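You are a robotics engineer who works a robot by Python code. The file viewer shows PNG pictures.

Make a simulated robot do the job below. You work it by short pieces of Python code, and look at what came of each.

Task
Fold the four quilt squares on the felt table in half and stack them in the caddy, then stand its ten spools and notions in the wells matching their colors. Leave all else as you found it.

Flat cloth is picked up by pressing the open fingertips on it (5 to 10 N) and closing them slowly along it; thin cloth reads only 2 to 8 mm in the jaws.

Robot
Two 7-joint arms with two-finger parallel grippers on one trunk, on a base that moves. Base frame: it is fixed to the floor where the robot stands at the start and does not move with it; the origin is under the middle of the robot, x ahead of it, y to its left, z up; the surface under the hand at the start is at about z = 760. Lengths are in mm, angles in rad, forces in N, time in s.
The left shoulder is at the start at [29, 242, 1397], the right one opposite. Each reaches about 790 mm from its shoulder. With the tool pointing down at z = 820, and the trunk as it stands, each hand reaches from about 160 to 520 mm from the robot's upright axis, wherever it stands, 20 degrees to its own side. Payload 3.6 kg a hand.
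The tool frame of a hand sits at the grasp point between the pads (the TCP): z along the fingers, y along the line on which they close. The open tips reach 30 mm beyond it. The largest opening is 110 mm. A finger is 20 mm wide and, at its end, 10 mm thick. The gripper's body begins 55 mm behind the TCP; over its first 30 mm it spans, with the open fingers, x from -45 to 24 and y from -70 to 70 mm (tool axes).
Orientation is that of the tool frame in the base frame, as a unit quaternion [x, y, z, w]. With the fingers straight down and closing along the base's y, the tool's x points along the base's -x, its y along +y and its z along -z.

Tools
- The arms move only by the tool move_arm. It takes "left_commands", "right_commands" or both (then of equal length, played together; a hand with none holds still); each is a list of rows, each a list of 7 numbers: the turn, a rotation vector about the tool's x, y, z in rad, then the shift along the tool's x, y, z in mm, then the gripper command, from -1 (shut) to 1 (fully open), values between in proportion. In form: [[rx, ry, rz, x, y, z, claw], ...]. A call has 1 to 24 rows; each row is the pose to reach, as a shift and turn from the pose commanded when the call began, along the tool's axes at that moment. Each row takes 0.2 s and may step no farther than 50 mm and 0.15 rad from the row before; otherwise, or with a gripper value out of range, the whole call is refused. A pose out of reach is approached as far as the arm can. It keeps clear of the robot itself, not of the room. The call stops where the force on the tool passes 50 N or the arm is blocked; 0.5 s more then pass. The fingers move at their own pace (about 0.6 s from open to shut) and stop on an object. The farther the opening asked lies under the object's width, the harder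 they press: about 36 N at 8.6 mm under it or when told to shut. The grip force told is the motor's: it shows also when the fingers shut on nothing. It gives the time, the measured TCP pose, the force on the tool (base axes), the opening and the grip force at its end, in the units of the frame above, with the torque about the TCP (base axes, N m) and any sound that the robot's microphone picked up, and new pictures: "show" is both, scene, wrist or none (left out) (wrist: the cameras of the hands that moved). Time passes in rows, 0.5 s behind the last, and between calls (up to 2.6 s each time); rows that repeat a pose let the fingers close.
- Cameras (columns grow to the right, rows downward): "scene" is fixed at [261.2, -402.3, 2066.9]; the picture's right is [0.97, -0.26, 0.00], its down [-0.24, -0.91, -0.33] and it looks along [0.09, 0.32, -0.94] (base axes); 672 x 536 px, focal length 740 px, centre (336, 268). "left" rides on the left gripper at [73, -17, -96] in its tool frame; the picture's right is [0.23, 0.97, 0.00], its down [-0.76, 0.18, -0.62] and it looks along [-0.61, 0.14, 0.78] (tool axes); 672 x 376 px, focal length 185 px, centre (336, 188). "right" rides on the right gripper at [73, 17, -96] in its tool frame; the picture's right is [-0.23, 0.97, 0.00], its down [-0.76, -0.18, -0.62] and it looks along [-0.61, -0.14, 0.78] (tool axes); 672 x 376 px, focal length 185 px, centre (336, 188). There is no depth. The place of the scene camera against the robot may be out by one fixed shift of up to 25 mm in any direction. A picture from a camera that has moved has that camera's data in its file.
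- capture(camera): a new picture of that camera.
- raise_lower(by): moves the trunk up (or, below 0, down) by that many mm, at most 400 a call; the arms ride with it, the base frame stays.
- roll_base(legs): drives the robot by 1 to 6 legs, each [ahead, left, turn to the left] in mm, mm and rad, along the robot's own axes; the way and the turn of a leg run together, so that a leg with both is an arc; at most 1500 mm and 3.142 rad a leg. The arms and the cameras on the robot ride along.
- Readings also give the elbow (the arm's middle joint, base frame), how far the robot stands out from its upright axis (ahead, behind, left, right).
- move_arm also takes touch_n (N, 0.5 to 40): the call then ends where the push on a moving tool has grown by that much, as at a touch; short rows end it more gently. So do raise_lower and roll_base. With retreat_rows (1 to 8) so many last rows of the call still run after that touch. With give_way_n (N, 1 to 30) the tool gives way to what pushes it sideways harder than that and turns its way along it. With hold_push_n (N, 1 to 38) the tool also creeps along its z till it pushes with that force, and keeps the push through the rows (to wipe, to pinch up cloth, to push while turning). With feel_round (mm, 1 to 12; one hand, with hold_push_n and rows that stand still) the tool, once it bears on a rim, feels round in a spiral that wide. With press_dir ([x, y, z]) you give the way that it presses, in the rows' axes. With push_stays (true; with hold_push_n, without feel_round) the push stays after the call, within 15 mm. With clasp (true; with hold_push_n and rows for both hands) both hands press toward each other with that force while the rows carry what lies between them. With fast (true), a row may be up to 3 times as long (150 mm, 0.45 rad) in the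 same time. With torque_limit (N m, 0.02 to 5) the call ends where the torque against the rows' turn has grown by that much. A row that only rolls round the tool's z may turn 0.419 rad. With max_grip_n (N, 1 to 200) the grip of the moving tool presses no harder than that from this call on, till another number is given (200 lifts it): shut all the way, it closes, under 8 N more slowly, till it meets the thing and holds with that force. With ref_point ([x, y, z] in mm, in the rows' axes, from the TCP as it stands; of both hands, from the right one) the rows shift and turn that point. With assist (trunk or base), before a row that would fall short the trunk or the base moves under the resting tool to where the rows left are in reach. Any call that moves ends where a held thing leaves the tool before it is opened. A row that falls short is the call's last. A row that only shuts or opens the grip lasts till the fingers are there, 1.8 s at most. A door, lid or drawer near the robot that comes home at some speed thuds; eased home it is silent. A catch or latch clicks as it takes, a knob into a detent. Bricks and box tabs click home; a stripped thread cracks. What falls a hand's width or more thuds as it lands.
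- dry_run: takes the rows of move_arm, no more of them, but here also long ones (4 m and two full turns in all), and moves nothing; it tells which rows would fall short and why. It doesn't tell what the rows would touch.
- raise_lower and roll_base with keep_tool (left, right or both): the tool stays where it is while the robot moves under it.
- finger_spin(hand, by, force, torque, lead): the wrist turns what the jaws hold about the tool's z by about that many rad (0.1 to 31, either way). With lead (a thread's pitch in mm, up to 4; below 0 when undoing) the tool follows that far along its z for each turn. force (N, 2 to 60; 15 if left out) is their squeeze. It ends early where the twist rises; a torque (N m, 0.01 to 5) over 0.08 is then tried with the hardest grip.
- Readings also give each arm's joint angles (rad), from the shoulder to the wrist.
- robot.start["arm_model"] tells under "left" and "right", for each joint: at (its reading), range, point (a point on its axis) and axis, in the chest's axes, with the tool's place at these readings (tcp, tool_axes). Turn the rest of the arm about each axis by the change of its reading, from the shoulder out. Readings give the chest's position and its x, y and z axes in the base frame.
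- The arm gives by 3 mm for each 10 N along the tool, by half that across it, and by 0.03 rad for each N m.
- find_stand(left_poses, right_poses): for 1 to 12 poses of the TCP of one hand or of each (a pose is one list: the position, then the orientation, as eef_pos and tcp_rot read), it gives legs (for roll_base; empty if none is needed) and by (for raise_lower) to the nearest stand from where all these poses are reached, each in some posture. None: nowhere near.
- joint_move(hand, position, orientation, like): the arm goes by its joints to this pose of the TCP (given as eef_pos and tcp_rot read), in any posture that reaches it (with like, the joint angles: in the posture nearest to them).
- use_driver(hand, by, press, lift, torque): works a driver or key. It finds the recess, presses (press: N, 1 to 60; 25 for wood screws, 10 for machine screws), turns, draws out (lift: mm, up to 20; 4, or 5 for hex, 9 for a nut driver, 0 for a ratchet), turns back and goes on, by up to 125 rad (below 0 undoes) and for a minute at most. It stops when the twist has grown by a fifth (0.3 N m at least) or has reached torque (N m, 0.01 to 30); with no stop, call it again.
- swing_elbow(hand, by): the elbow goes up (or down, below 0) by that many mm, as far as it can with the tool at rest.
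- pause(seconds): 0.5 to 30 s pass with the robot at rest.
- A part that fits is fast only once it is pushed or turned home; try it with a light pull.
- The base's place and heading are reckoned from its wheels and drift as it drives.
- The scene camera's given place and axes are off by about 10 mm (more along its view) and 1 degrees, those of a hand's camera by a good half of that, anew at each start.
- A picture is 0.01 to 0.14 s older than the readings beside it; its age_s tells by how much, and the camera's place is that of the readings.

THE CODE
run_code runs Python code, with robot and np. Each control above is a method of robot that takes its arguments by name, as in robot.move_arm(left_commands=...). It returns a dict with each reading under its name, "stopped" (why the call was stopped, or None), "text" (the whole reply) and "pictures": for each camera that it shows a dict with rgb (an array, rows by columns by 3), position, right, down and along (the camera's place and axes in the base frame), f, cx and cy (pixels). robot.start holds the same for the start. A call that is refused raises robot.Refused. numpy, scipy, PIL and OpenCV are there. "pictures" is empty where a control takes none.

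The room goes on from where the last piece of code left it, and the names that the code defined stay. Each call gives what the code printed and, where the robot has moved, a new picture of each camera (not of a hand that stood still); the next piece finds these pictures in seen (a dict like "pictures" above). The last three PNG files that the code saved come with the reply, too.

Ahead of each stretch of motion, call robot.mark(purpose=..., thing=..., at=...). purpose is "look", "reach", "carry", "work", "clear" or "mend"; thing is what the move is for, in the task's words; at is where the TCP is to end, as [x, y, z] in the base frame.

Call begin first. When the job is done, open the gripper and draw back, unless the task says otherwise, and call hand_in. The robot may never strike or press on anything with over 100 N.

Request:
begin()

```text
The code runs in /workdir/runs/start0.
time_s: 0.0
left_eef_pos: [376.5, 387.6, 934.8]
left_tcp_rot: [-0.001, 1.0, -0.001, 0.003]
left_wrist_force: [0.0, 0.0, 0.0]
left_wrist_torque: [0.0, 0.0, 0.0]
left_grip_width: 110.2
left_gripper_force: 0.1
left_joint angles: [0.145, 0.621, -0.199, 1.581, 1.251, -1.92, 0.791]
left_elbow: [88.1, 419.1, 1145.0]
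right_eef_pos: [283.4, 38.6, 1027.5]
right_tcp_rot: [0.002, 1.0, -0.003, -0.002]
right_wrist_force: [0.0, 0.0, 0.0]
right_wrist_torque: [0.0, 0.0, 0.0]
right_grip_width: 110.2
right_gripper_force: 0.1
right_joint angles: [1.225, 0.091, -1.81, 1.798, -2.508, 1.693, -1.866]
right_elbow: [317.9, -242.0, 1276.9]
trunk travel left (down, up): [-511.0, 252.0]
robot x, y, heading: [-5.1, 0.1, -0.001]
stands out: [430.0, 280.0, 490.0, 300.0]
chest position: [9.3, 0.2, 1397.1]
chest axes: [[0.9997, 0.0, -0.0248], [0.0, 1.0, -0.0002], [0.0248, 0.0002, 0.9997]]
at 0 s; pictures: scene, right, left
```

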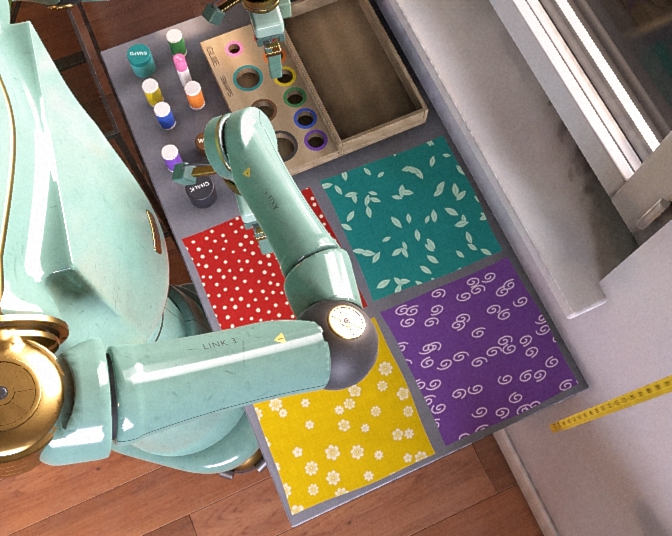

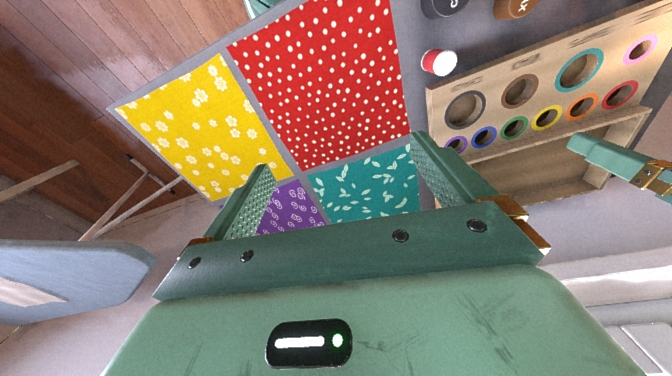

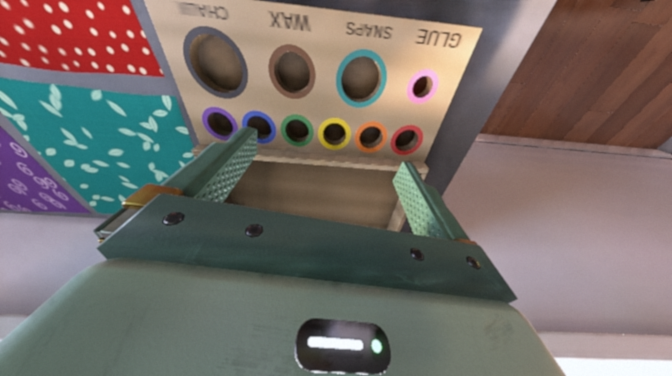

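```python
import numpy as np, cv2, os
from PIL import Image
S=robot.start
print(S.keys())
for k,v in S['pictures'].items():
    print(k,{a:b for a,b in v.items() if a!='rgb'})
print(S['arm_model'])
print(S['text'])
print(os.getcwd())
def save(p,name,sc=2,crop=None):
    im=p['rgb'] if isinstance(p,dict) else p
    if crop: im=im[crop[1]:crop[3],crop[0]:crop[2]]
    im=cv2.resize(np.ascontiguousarray(im),None,fx=sc,fy=sc,interpolation=cv2.INTER_CUBIC)
    Image.fromarray(im).save(name)
P0=S['pictures']
save(P0['scene'],'s.png',4,(90,0,440,260))
save(P0['right'],'r.png',2.5)
save(P0['left'],'l.png',2.5)
```

```text
dict_keys(['stopped', 'text', 'time_s', 'left_eef_pos', 'left_tcp_rot', 'left_wrist_force', 'left_wrist_torque', 'left_grip_width', 'left_gripper_force', 'left_joint angles', 'left_elbow', 'right_eef_pos', 'right_tcp_rot', 'right_wrist_force', 'right_wrist_torque', 'right_grip_width', 'right_gripper_force', 'right_joint angles', 'right_elbow', 'trunk travel left (down, up)', 'robot x, y, heading', 'stands out', 'chest position', 'chest axes', 'pictures', 'arm_model'])
scene {'position': array([ 261.2, -402.3, 2066.9]), 'right': array([ 0.9666, -0.2561,  0.    ]), 'down': array([-0.2416, -0.9117, -0.3324]), 'along': array([ 0.0852,  0.3214, -0.9431]), 'f': 740.2, 'cx': 336.0, 'cy': 268.0, 'age_s': 0.11}
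right {'position': array([ 210.7,   55.9, 1123.2]), 'right': array([ 0.2298,  0.9732, -0.0064]), 'down': array([ 0.7624, -0.176 ,  0.6228]), 'along': array([ 0.6049, -0.148 , -0.7824]), 'f': 184.9, 'cx': 336.0, 'cy': 188.0, 'age_s': 0.117}
left {'position': array([ 304.9,  370.2, 1029.7]), 'right': array([-0.2302,  0.9732, -0.0027]), 'down': array([0.7574, 0.1809, 0.6274]), 'along': array([ 0.6111,  0.1424, -0.7787]), 'f': 184.9, 'cx': 336.0, 'cy': 188.0, 'age_s': 0.119}
{'left': {'at': [0.14451, 0.62116, -0.19827, 1.58109, 1.2521, -1.91986, 0.78976], 'range': [[-1.15192, 2.96706], [-0.40143, 2.56563], [-2.56563, 2.56563], [0.03491, 2.51327], [-2.86234, 2.86234], [-2.86234, 2.86234], [-3.00197, 3.00197]], 'point': [[19.5, 173.4, 0.3], [19.5, 241.5, 0.3], [30.5, 295.9, -75.0], [84.9, 418.4, -249.9], [179.4, 420.0, -270.0], [372.4, 387.5, -262.9], [374.1, 387.4, -317.9]], 'axis': [[0.0, -1.0, -0.0002], [0.9895, 0.0, 0.1443], [-0.1173, -0.5821, 0.8046], [-0.1126, -0.7972, -0.5932], [-0.9854, 0.1661, -0.0362], [-0.6282, -0.6105, 0.4823], [-0.0301, 0.0014, 0.9995]], 'slides': [False, False, False, False, False, False, False], 'tcp': [378.1, 387.2, -452.9], 'tool_axes': [[-0.9995, -0.0026, -0.0301], [-0.0025, 1.0, -0.0014], [0.0301, -0.0014, -0.9995]]}, 'right': {'at': [1.2247, 0.09006, -1.80921, 1.79717, -2.50786, 1.69279, -1.86593], 'range': [[-1.15192, 2.96706], [-0.40143, 2.56563], [-2.56563, 2.56563], [0.03491, 2.51327], [-2.86234, 2.86234], [-2.86234, 2.86234], [-3.00197, 3.00197]], 'point': [[19.5, -173.9, 0.2], [19.5, -242.0, 0.2], [107.2, -250.4, -31.4], [311.9, -241.8, -112.5], [319.4, -149.2, -139.3], [278.6, 39.4, -172.5], [279.9, 39.1, -227.5]], 'axis': [[0.0, -1.0, -0.0002], [-0.3389, 0.0002, -0.9408], [0.937, -0.0898, -0.3376], [0.3493, 0.235, 0.9071], [-0.2081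, 0.9633, -0.1694], [-0.8163, 0.2514, -0.52], [0.0223, -0.0061, -0.9997]], 'slides': [False, False, False, False, False, False, False], 'tcp': [282.9, 38.3, -362.4], 'tool_axes': [[-0.9998, 0.0031, -0.0223], [0.0033, 1.0, -0.006], [0.0223, -0.0061, -0.9997]]}}
time_s: 0.0
left_eef_pos: [376.5, 387.6, 934.8]
left_tcp_rot: [-0.001, 1.0, -0.001, 0.003]
left_wrist_force: [0.0, 0.0, 0.0]
left_wrist_torque: [0.0, 0.0, 0.0]
left_grip_width: 110.2
left_gripper_force: 0.1
left_joint angles: [0.145, 0.621, -0.199, 1.581, 1.251, -1.92, 0.791]
left_elbow: [88.1, 419.1, 1145.0]
right_eef_pos: [283.4, 38.6, 1027.5]
right_tcp_rot: [0.002, 1.0, -0.003, -0.002]
right_wrist_force: [0.0, 0.0, 0.0]
right_wrist_torque: [0.0, 0.0, 0.0]
right_grip_width: 110.2
right_gripper_force: 0.1
right_joint angles: [1.225, 0.091, -1.81, 1.798, -2.508, 1.693, -1.866]
right_elbow: [317.9, -242.0, 1276.9]
trunk travel left (down, up): [-511.0, 252.0]
robot x, y, heading: [-5.1, 0.1, -0.001]
stands out: [430.0, 280.0, 490.0, 300.0]
chest position: [9.3, 0.2, 1397.1]
chest axes: [[0.9997, 0.0, -0.0248], [0.0, 1.0, -0.0002], [0.0248, 0.0002, 0.9997]]
/workdir/runs/start0
at 0 s; pictures: s.png, r.png, l.png
```

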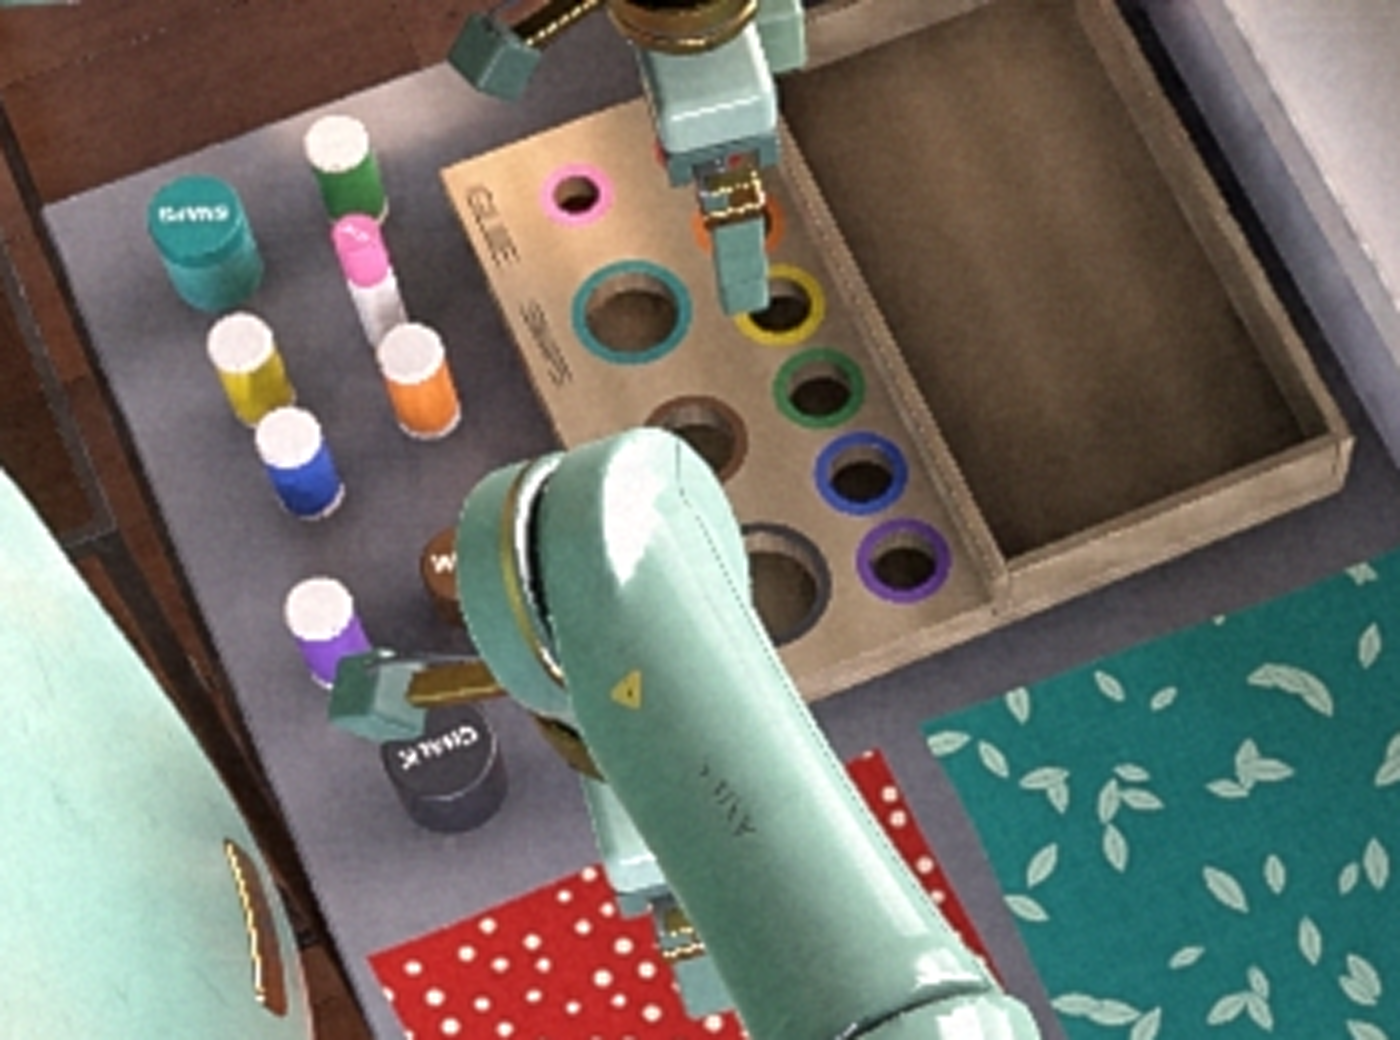

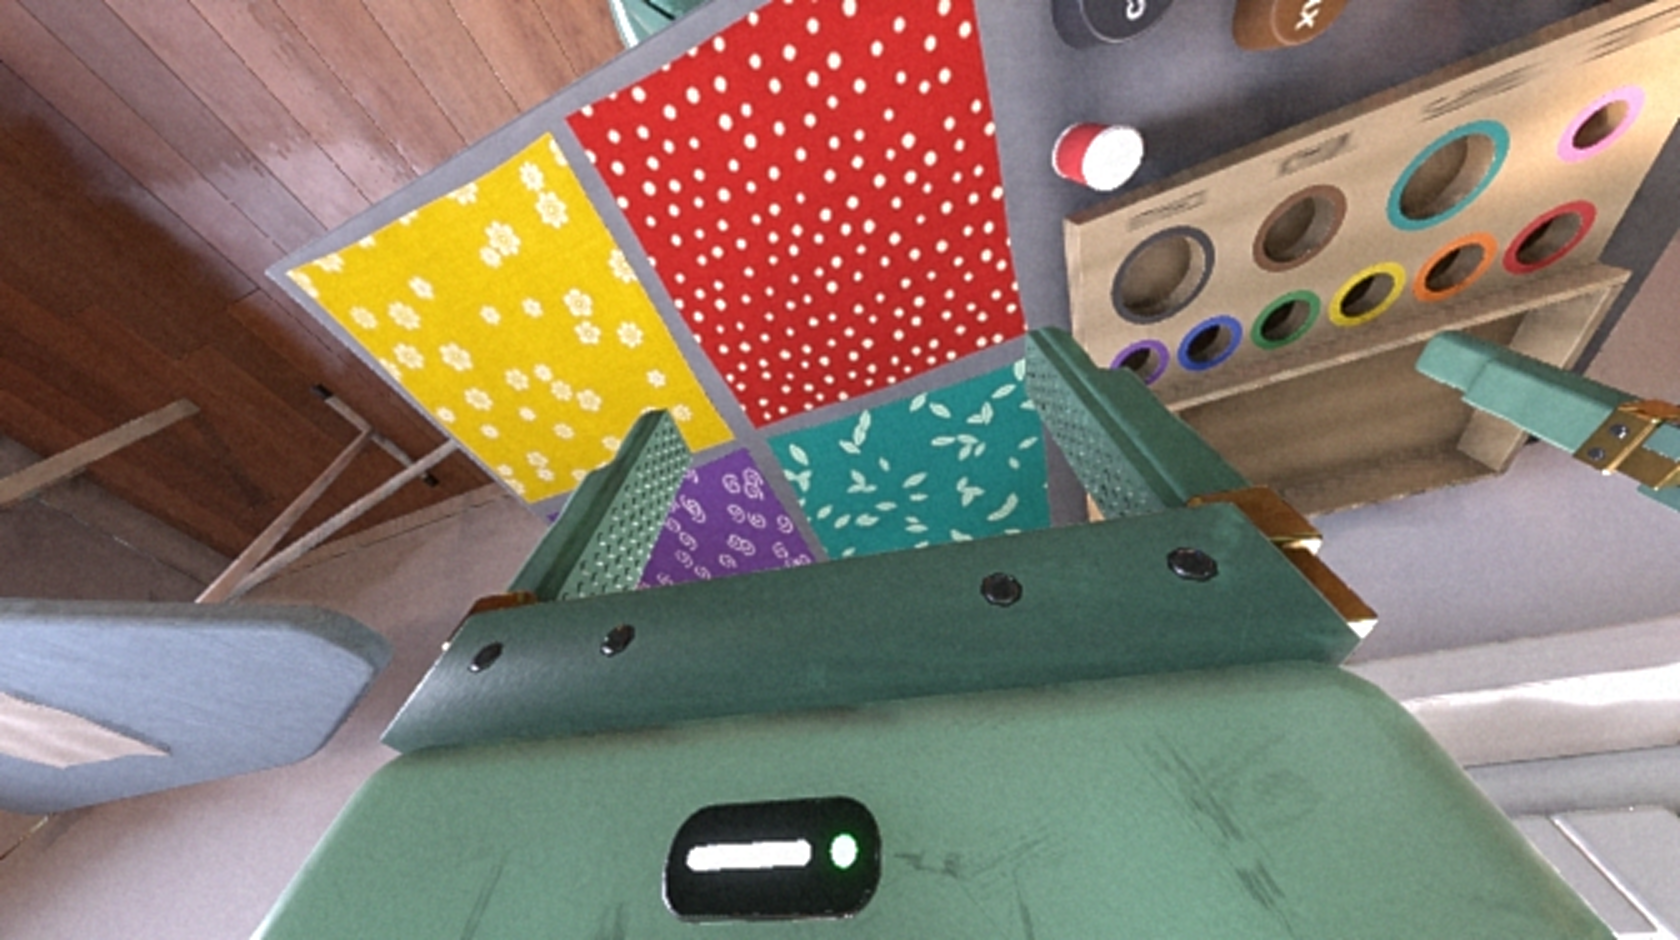

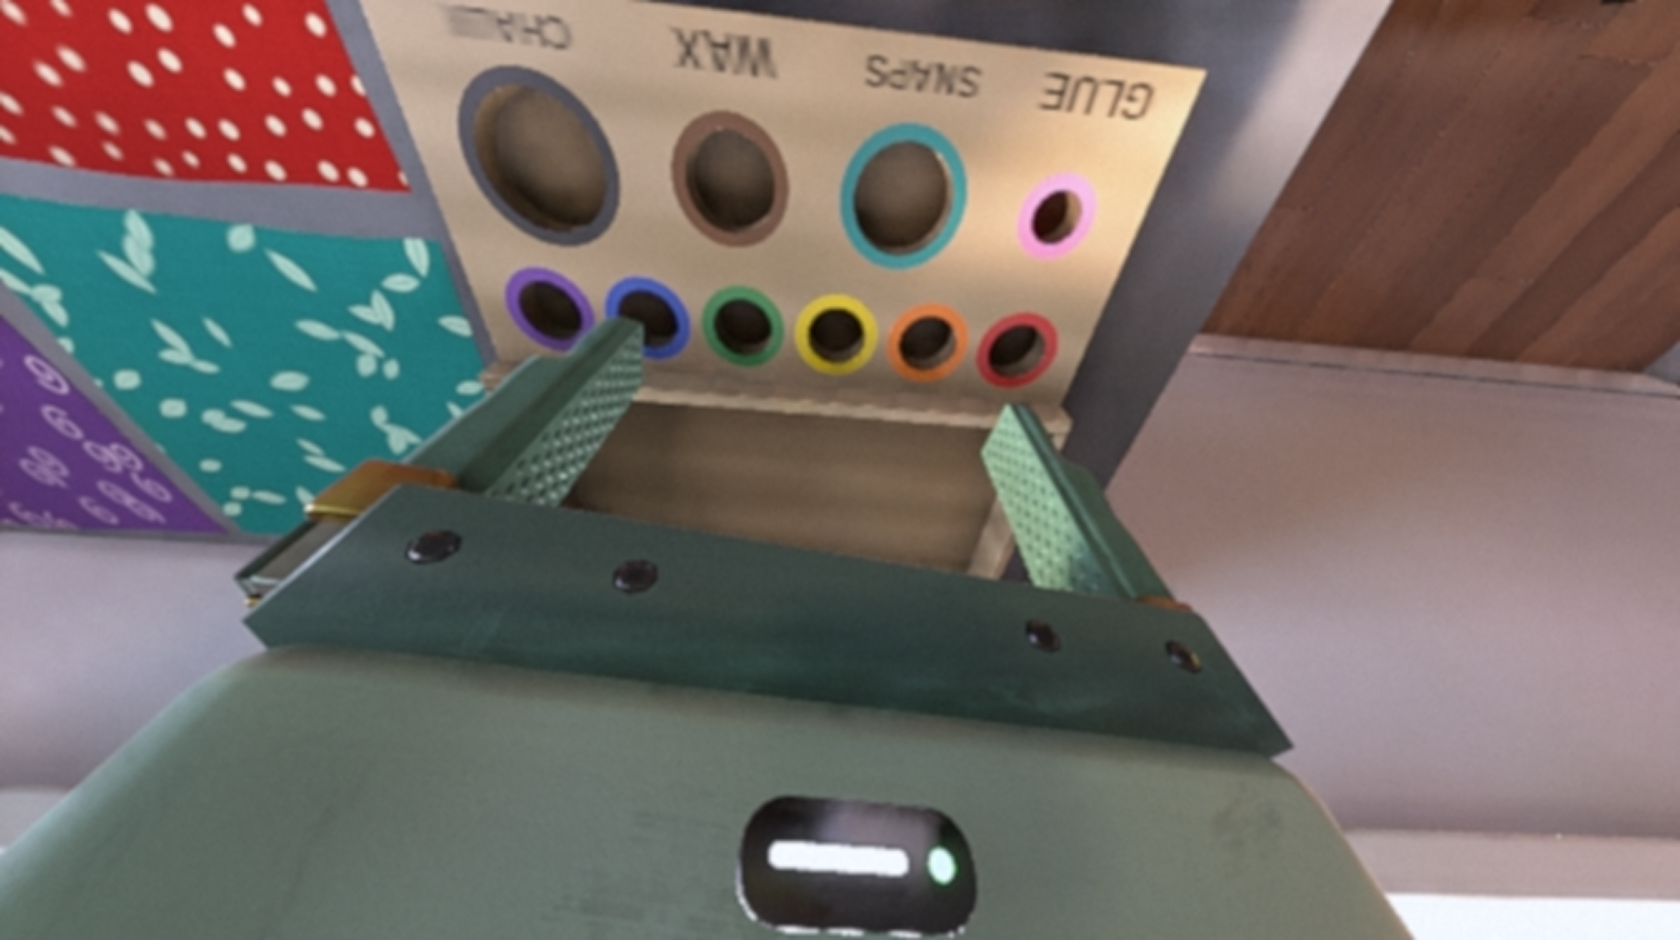

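```python
from scipy.spatial.transform import Rotation as R
np.set_printoptions(precision=1,suppress=True,linewidth=160)
def ray(p,u,v):
    d=np.array(p['along'])+np.array(p['right'])*(u-p['cx'])/p['f']+np.array(p['down'])*(v-p['cy'])/p['f']
    return np.array(p['position'],float),d/np.linalg.norm(d)
def onz(p,u,v,z):
    o,d=ray(p,u,v); return o+d*(z-o[2])/d[2]
def proj(p,X):
    X=np.array(X,float)-p['position']; w=X@p['along']
    return np.stack([p['cx']+p['f']*(X@p['right'])/w,p['cy']+p['f']*(X@p['down'])/w],-1)
def tri(obs):
    A=np.zeros((3,3));b=np.zeros(3)
    for p,u,v in obs:
        o,d=ray(p,u,v);M=np.eye(3)-np.outer(d,d);A+=M;b+=M@o
    X=np.linalg.solve(A,b)
    return X,[np.round(proj(p,X)-[u,v],1) for p,u,v in obs]
def ortho(p,z,xr,yr,res=1.0):
    # picture: up = +x, left = +y
    xs=np.arange(xr[1],xr[0],-res);ys=np.arange(yr[1],yr[0],-res)
    X,Y=np.meshgrid(xs,ys,indexing='ij')
    P=np.stack([X,Y,np.full_like(X,z)],-1)
    uv=proj(p,P).astype(np.float32)-0.5
    w=(P-p['position'])@p['along']; uv[w<=0]=-10
    im=cv2.remap(p['rgb'],uv[...,0].copy(),uv[...,1].copy(),cv2.INTER_CUBIC)
    return im
def grid(im,xr,yr,res,step=50):
    im=im.copy()
    for x in range(int(np.ceil(xr[0]/step)*step),int(xr[1]),step):
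        r=int((xr[1]-x)/res); cv2.line(im,(0,r),(12,r),(255,255,255),1); cv2.putText(im,str(x),(14,r+4),0,0.4,(255,255,255),1)
        for y in range(int(np.ceil(yr[0]/step)*step),int(yr[1]),step):
            c=int((yr[1]-y)/res); cv2.drawMarker(im,(c,r),(0,255,0),0,5,1)
    for y in range(int(np.ceil(yr[0]/step)*step),int(yr[1]),step):
        c=int((yr[1]-y)/res); cv2.line(im,(c,0),(c,12),(255,255,255),1); cv2.putText(im,str(y),(c-12,24),0,0.4,(255,255,255),1)
    return im
def so(p,z,xr,yr,res,name): Image.fromarray(grid(ortho(p,z,xr,yr,res),xr,yr,res)).save(name)
xr=(-50,900);yr=(-550,650)
so(P0['scene'],760,xr,yr,0.8,'s.png')
so(P0['right'],760,xr,yr,0.8,'r.png')
so(P0['left'],760,xr,yr,0.8,'l.png')
```

```text
at 0 s; pictures: s.png, r.png, l.png
```

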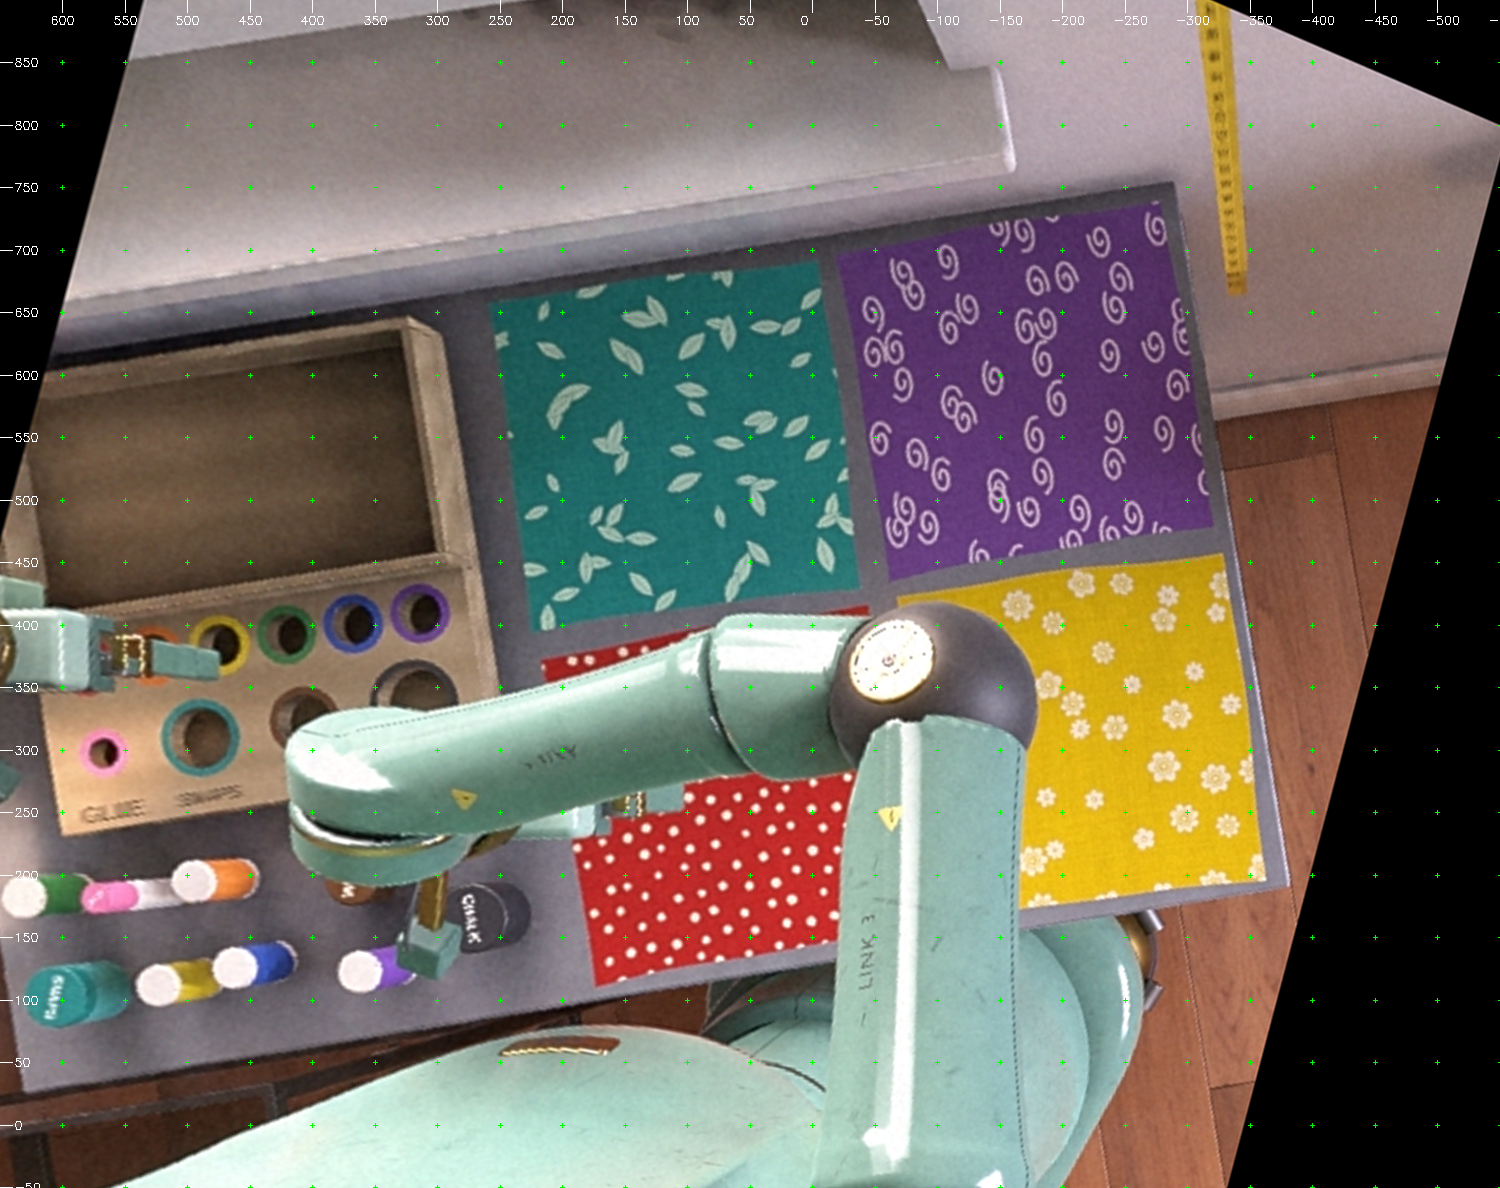

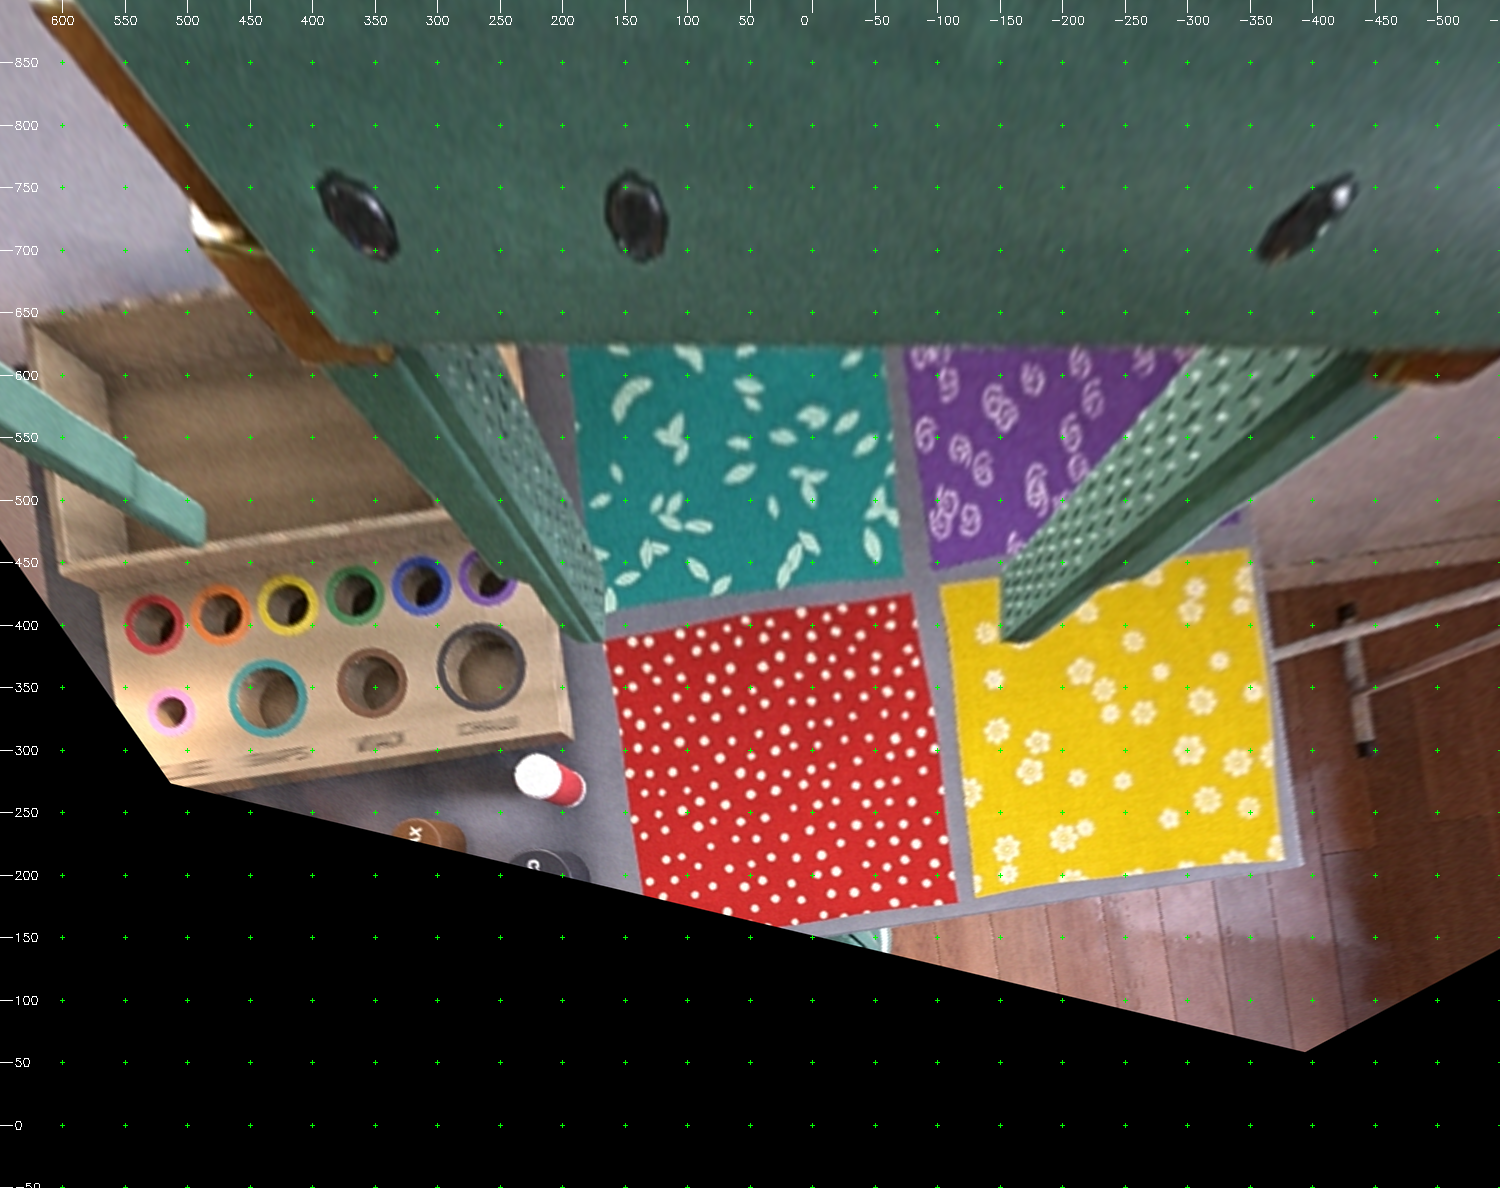

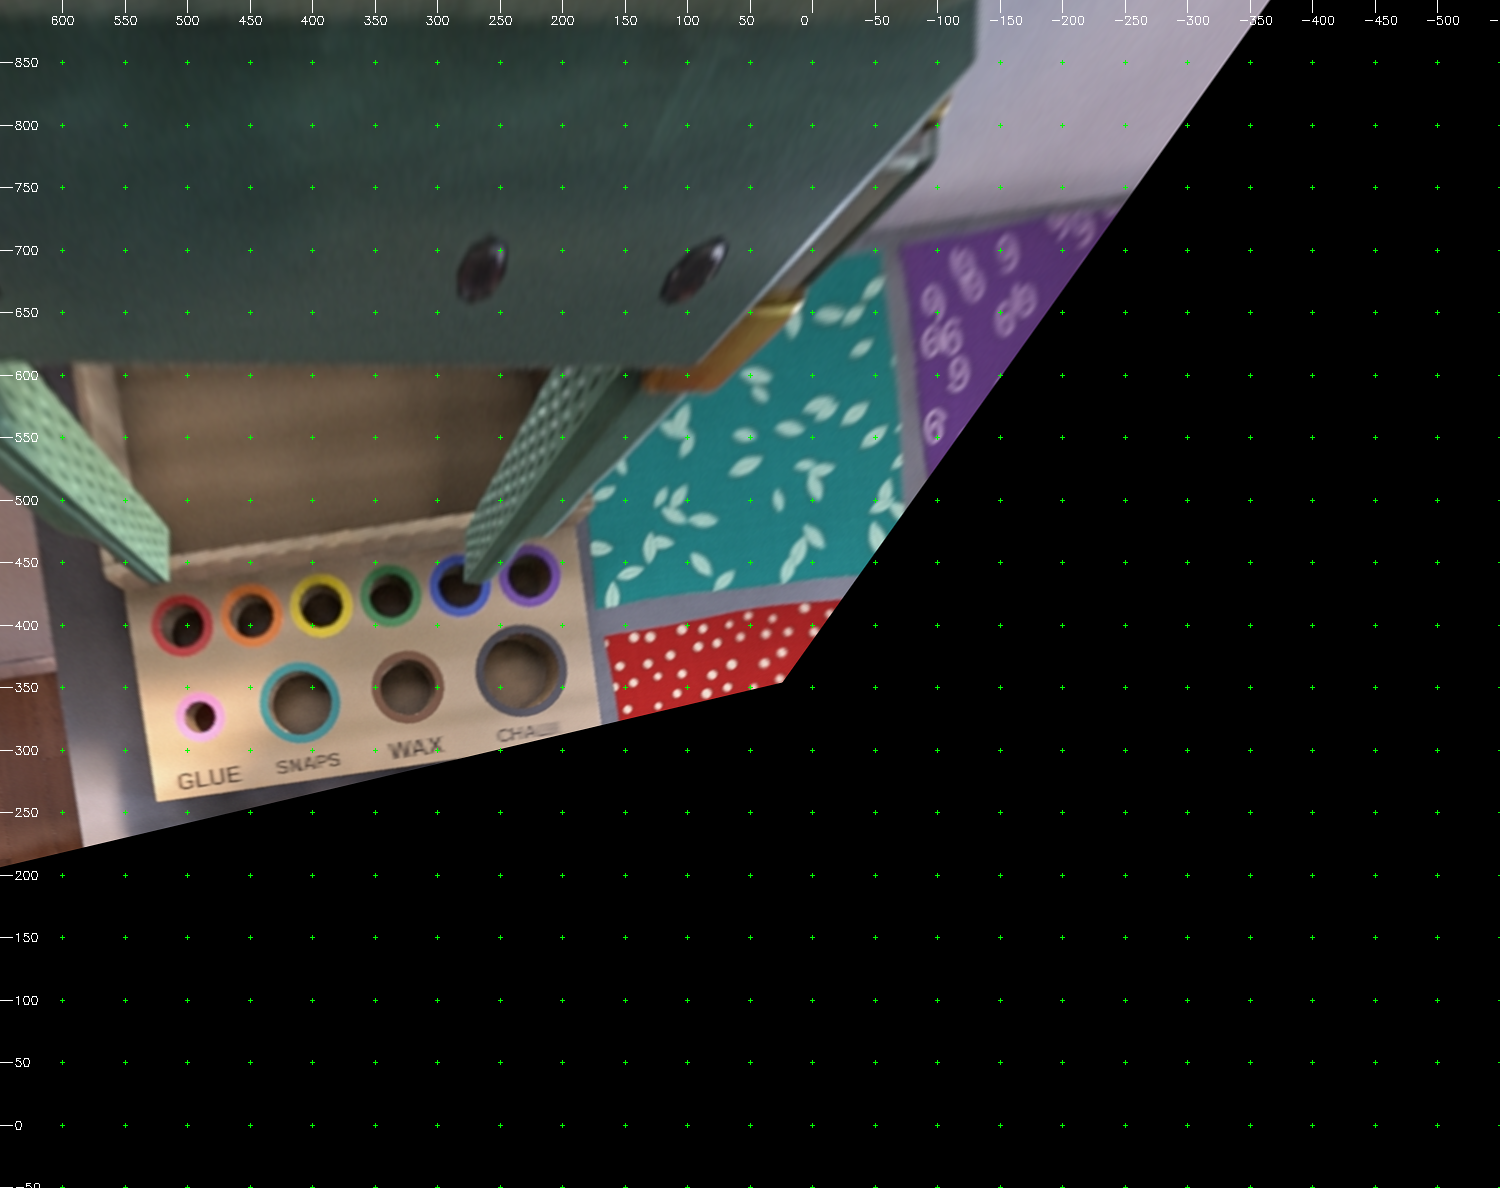

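```python
def avg(cam,n=6):
    ps=[robot.capture(camera=cam) for i in range(n)]
    ps=[p['pictures'][cam] if 'pictures' in p else p for p in ps]
    p=dict(ps[-1]); p['rgb']=np.clip(np.mean([q['rgb'].astype(float) for q in ps],0)+.5,0,255).astype(np.uint8); return p
A0={c:avg(c) for c in ['scene','left','right']}
def gam(im,g=0.6): return (255*(im/255.)**g).astype(np.uint8)
save(gam(A0['scene']['rgb']),'s.png',2.5)
save(gam(A0['scene']['rgb'],0.5),'s2.png',4,(0,0,300,330))
save(gam(A0['right']['rgb'],0.7),'r.png',4,(0,0,340,340))
```

```text
at 0 s; pictures: s.png, s2.png, r.png
```

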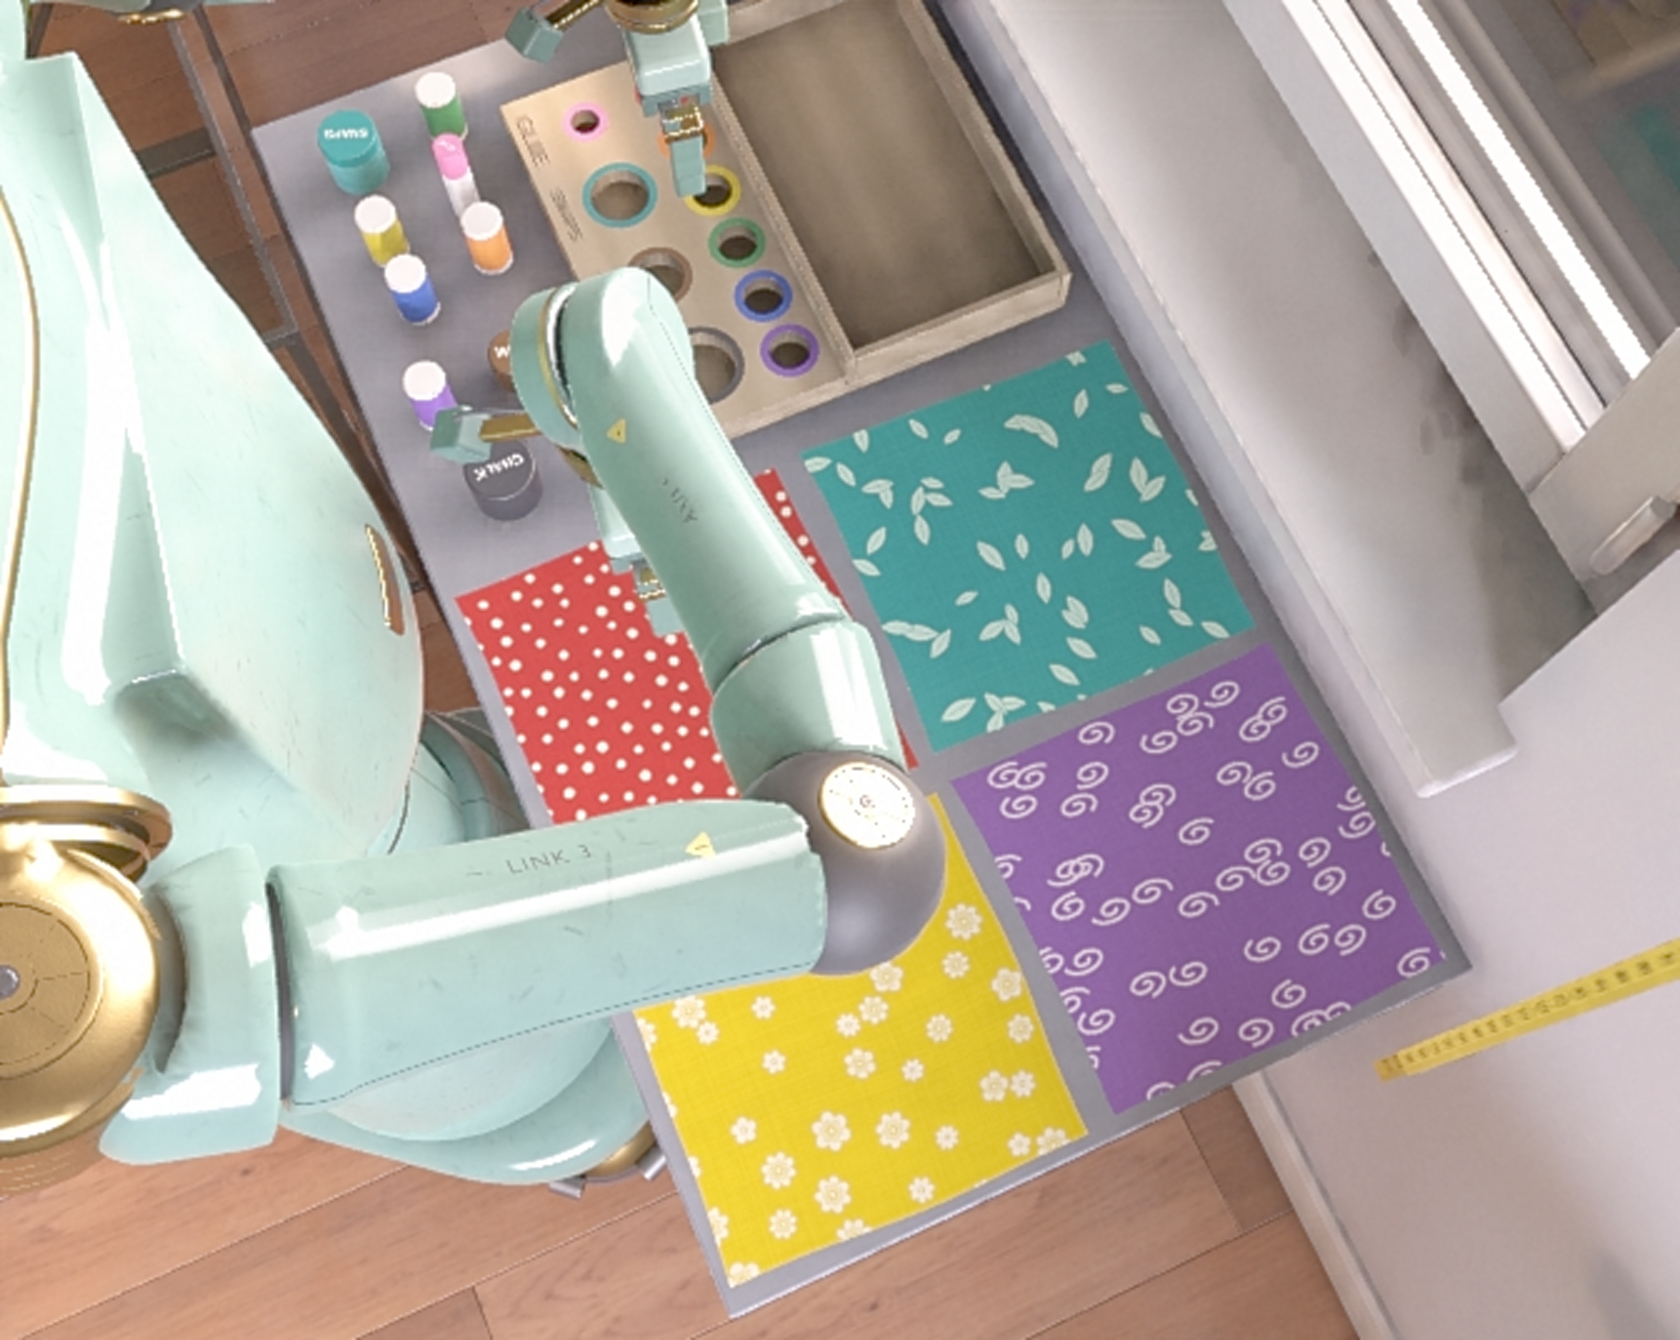

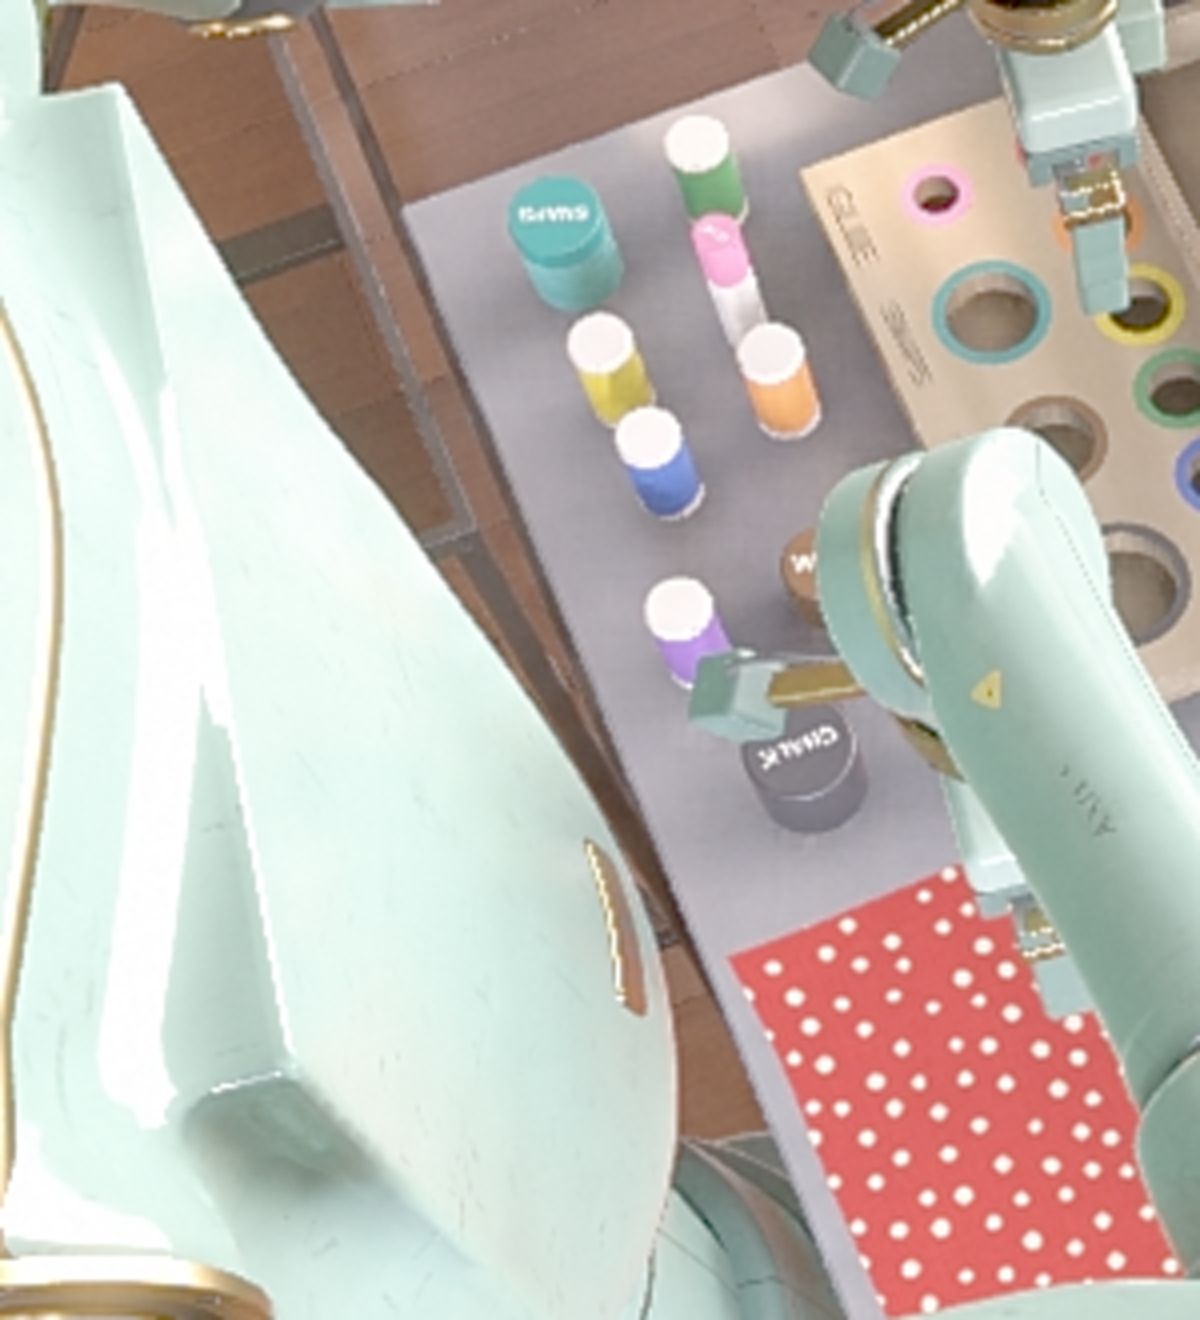

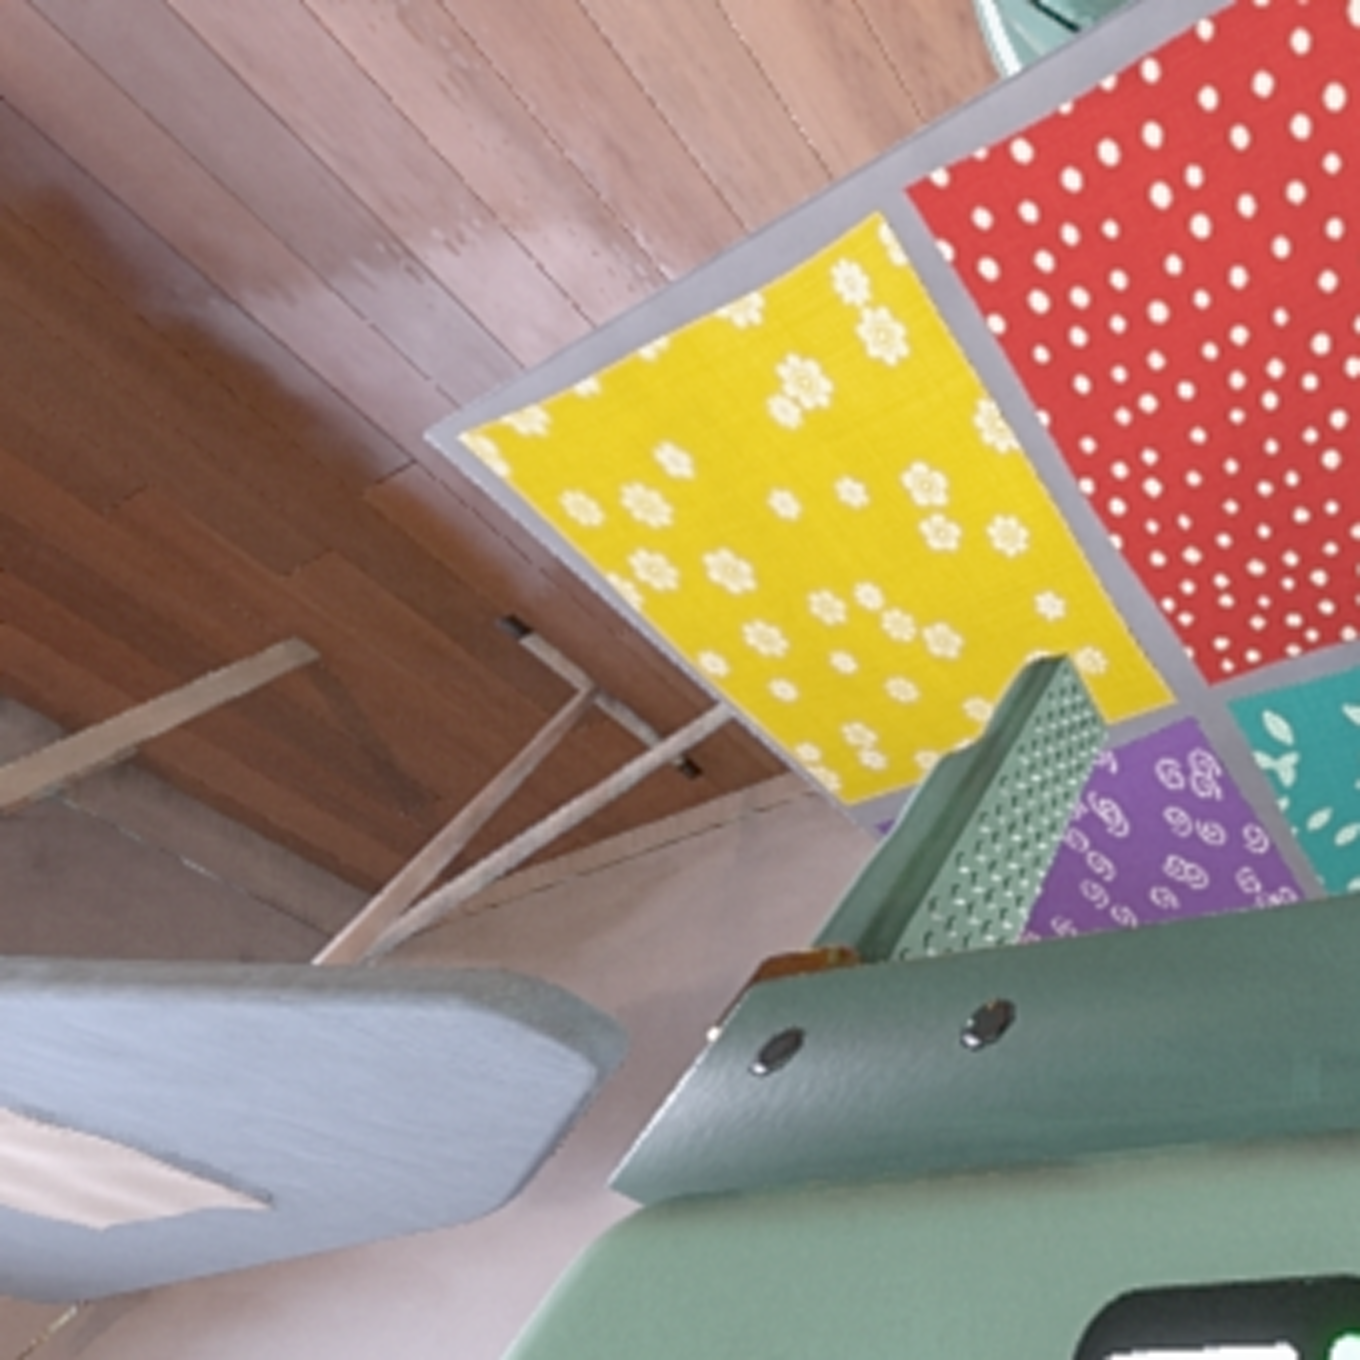

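```python
sc=A0['scene']
for n,(u,v) in dict(a=(80,2),a2=(102,52),b=(70,10),c=(116,131),d=(107,135),e=(120,138),f=(166,228),g=(57,67),h=(84,58),i=(15,15),j=(180,285)).items():
    print(n,[onz(sc,u,v,z)[:2] for z in (0,200,400,600,740)])
so(sc,0,(-500,900),(-600,1500),1.4,'s.png')
im=np.array(Image.open('s.png'));Image.fromarray(gam(im,0.5)).save('s.png')
save(gam(A0['scene']['rgb'],0.4),'s2.png',8,(0,0,190,170))
```

```text
a [array([-146. , 1448.7]), array([-106.6, 1269.6]), array([ -67.2, 1090.5]), array([-27.8, 911.4]), array([ -0.2, 786. ])]
a2 [array([-104.9, 1230.5]), array([ -69.5, 1072.5]), array([-34.1, 914.5]), array([  1.4, 756.5]), array([ 26.2, 645.9])]
b [array([-183.4, 1424.7]), array([-140.4, 1247.9]), array([ -97.4, 1071.1]), array([-54.3, 894.3]), array([-24.2, 770.6])]
c [array([-107.8,  925.3]), array([-72.1, 796.9]), array([-36.4, 668.4]), array([ -0.7, 539.9]), array([ 24.3, 450. ])]
d [array([-137.6,  918.4]), array([-99. , 790.6]), array([-60.4, 662.8]), array([-21.8, 535. ]), array([  5.2, 445.5])]
e [array([-99.6, 897.2]), array([-64.7, 771.5]), array([-29.8, 645.7]), array([  5.1, 520. ]), array([ 29.6, 432. ])]
f [array([-15.3, 557.2]), array([ 11.5, 464.4]), array([ 38.2, 371.5]), array([ 65. , 278.7]), array([ 83.7, 213.7])]
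g [array([-256.3, 1210.6]), array([-206.2, 1054.5]), array([-156.2,  898.4]), array([-106.1,  742.4]), array([-71. , 633.1])]
h [array([-165.8, 1222.5]), array([-124.4, 1065.3]), array([-83.1, 908.1]), array([-41.8, 750.8]), array([-12.9, 640.8])]
i [array([-365.2, 1451.8]), array([-304.6, 1272.4]), array([-244., 1093.]), array([-183.4,  913.6]), array([-141.,  788.])]
j [array([ -8.5, 368.2]), array([ 17.6, 293.7]), array([ 43.7, 219.1]), array([ 69.8, 144.6]), array([88. , 92.4])]
at 0 s; pictures: s.png, s2.png
```

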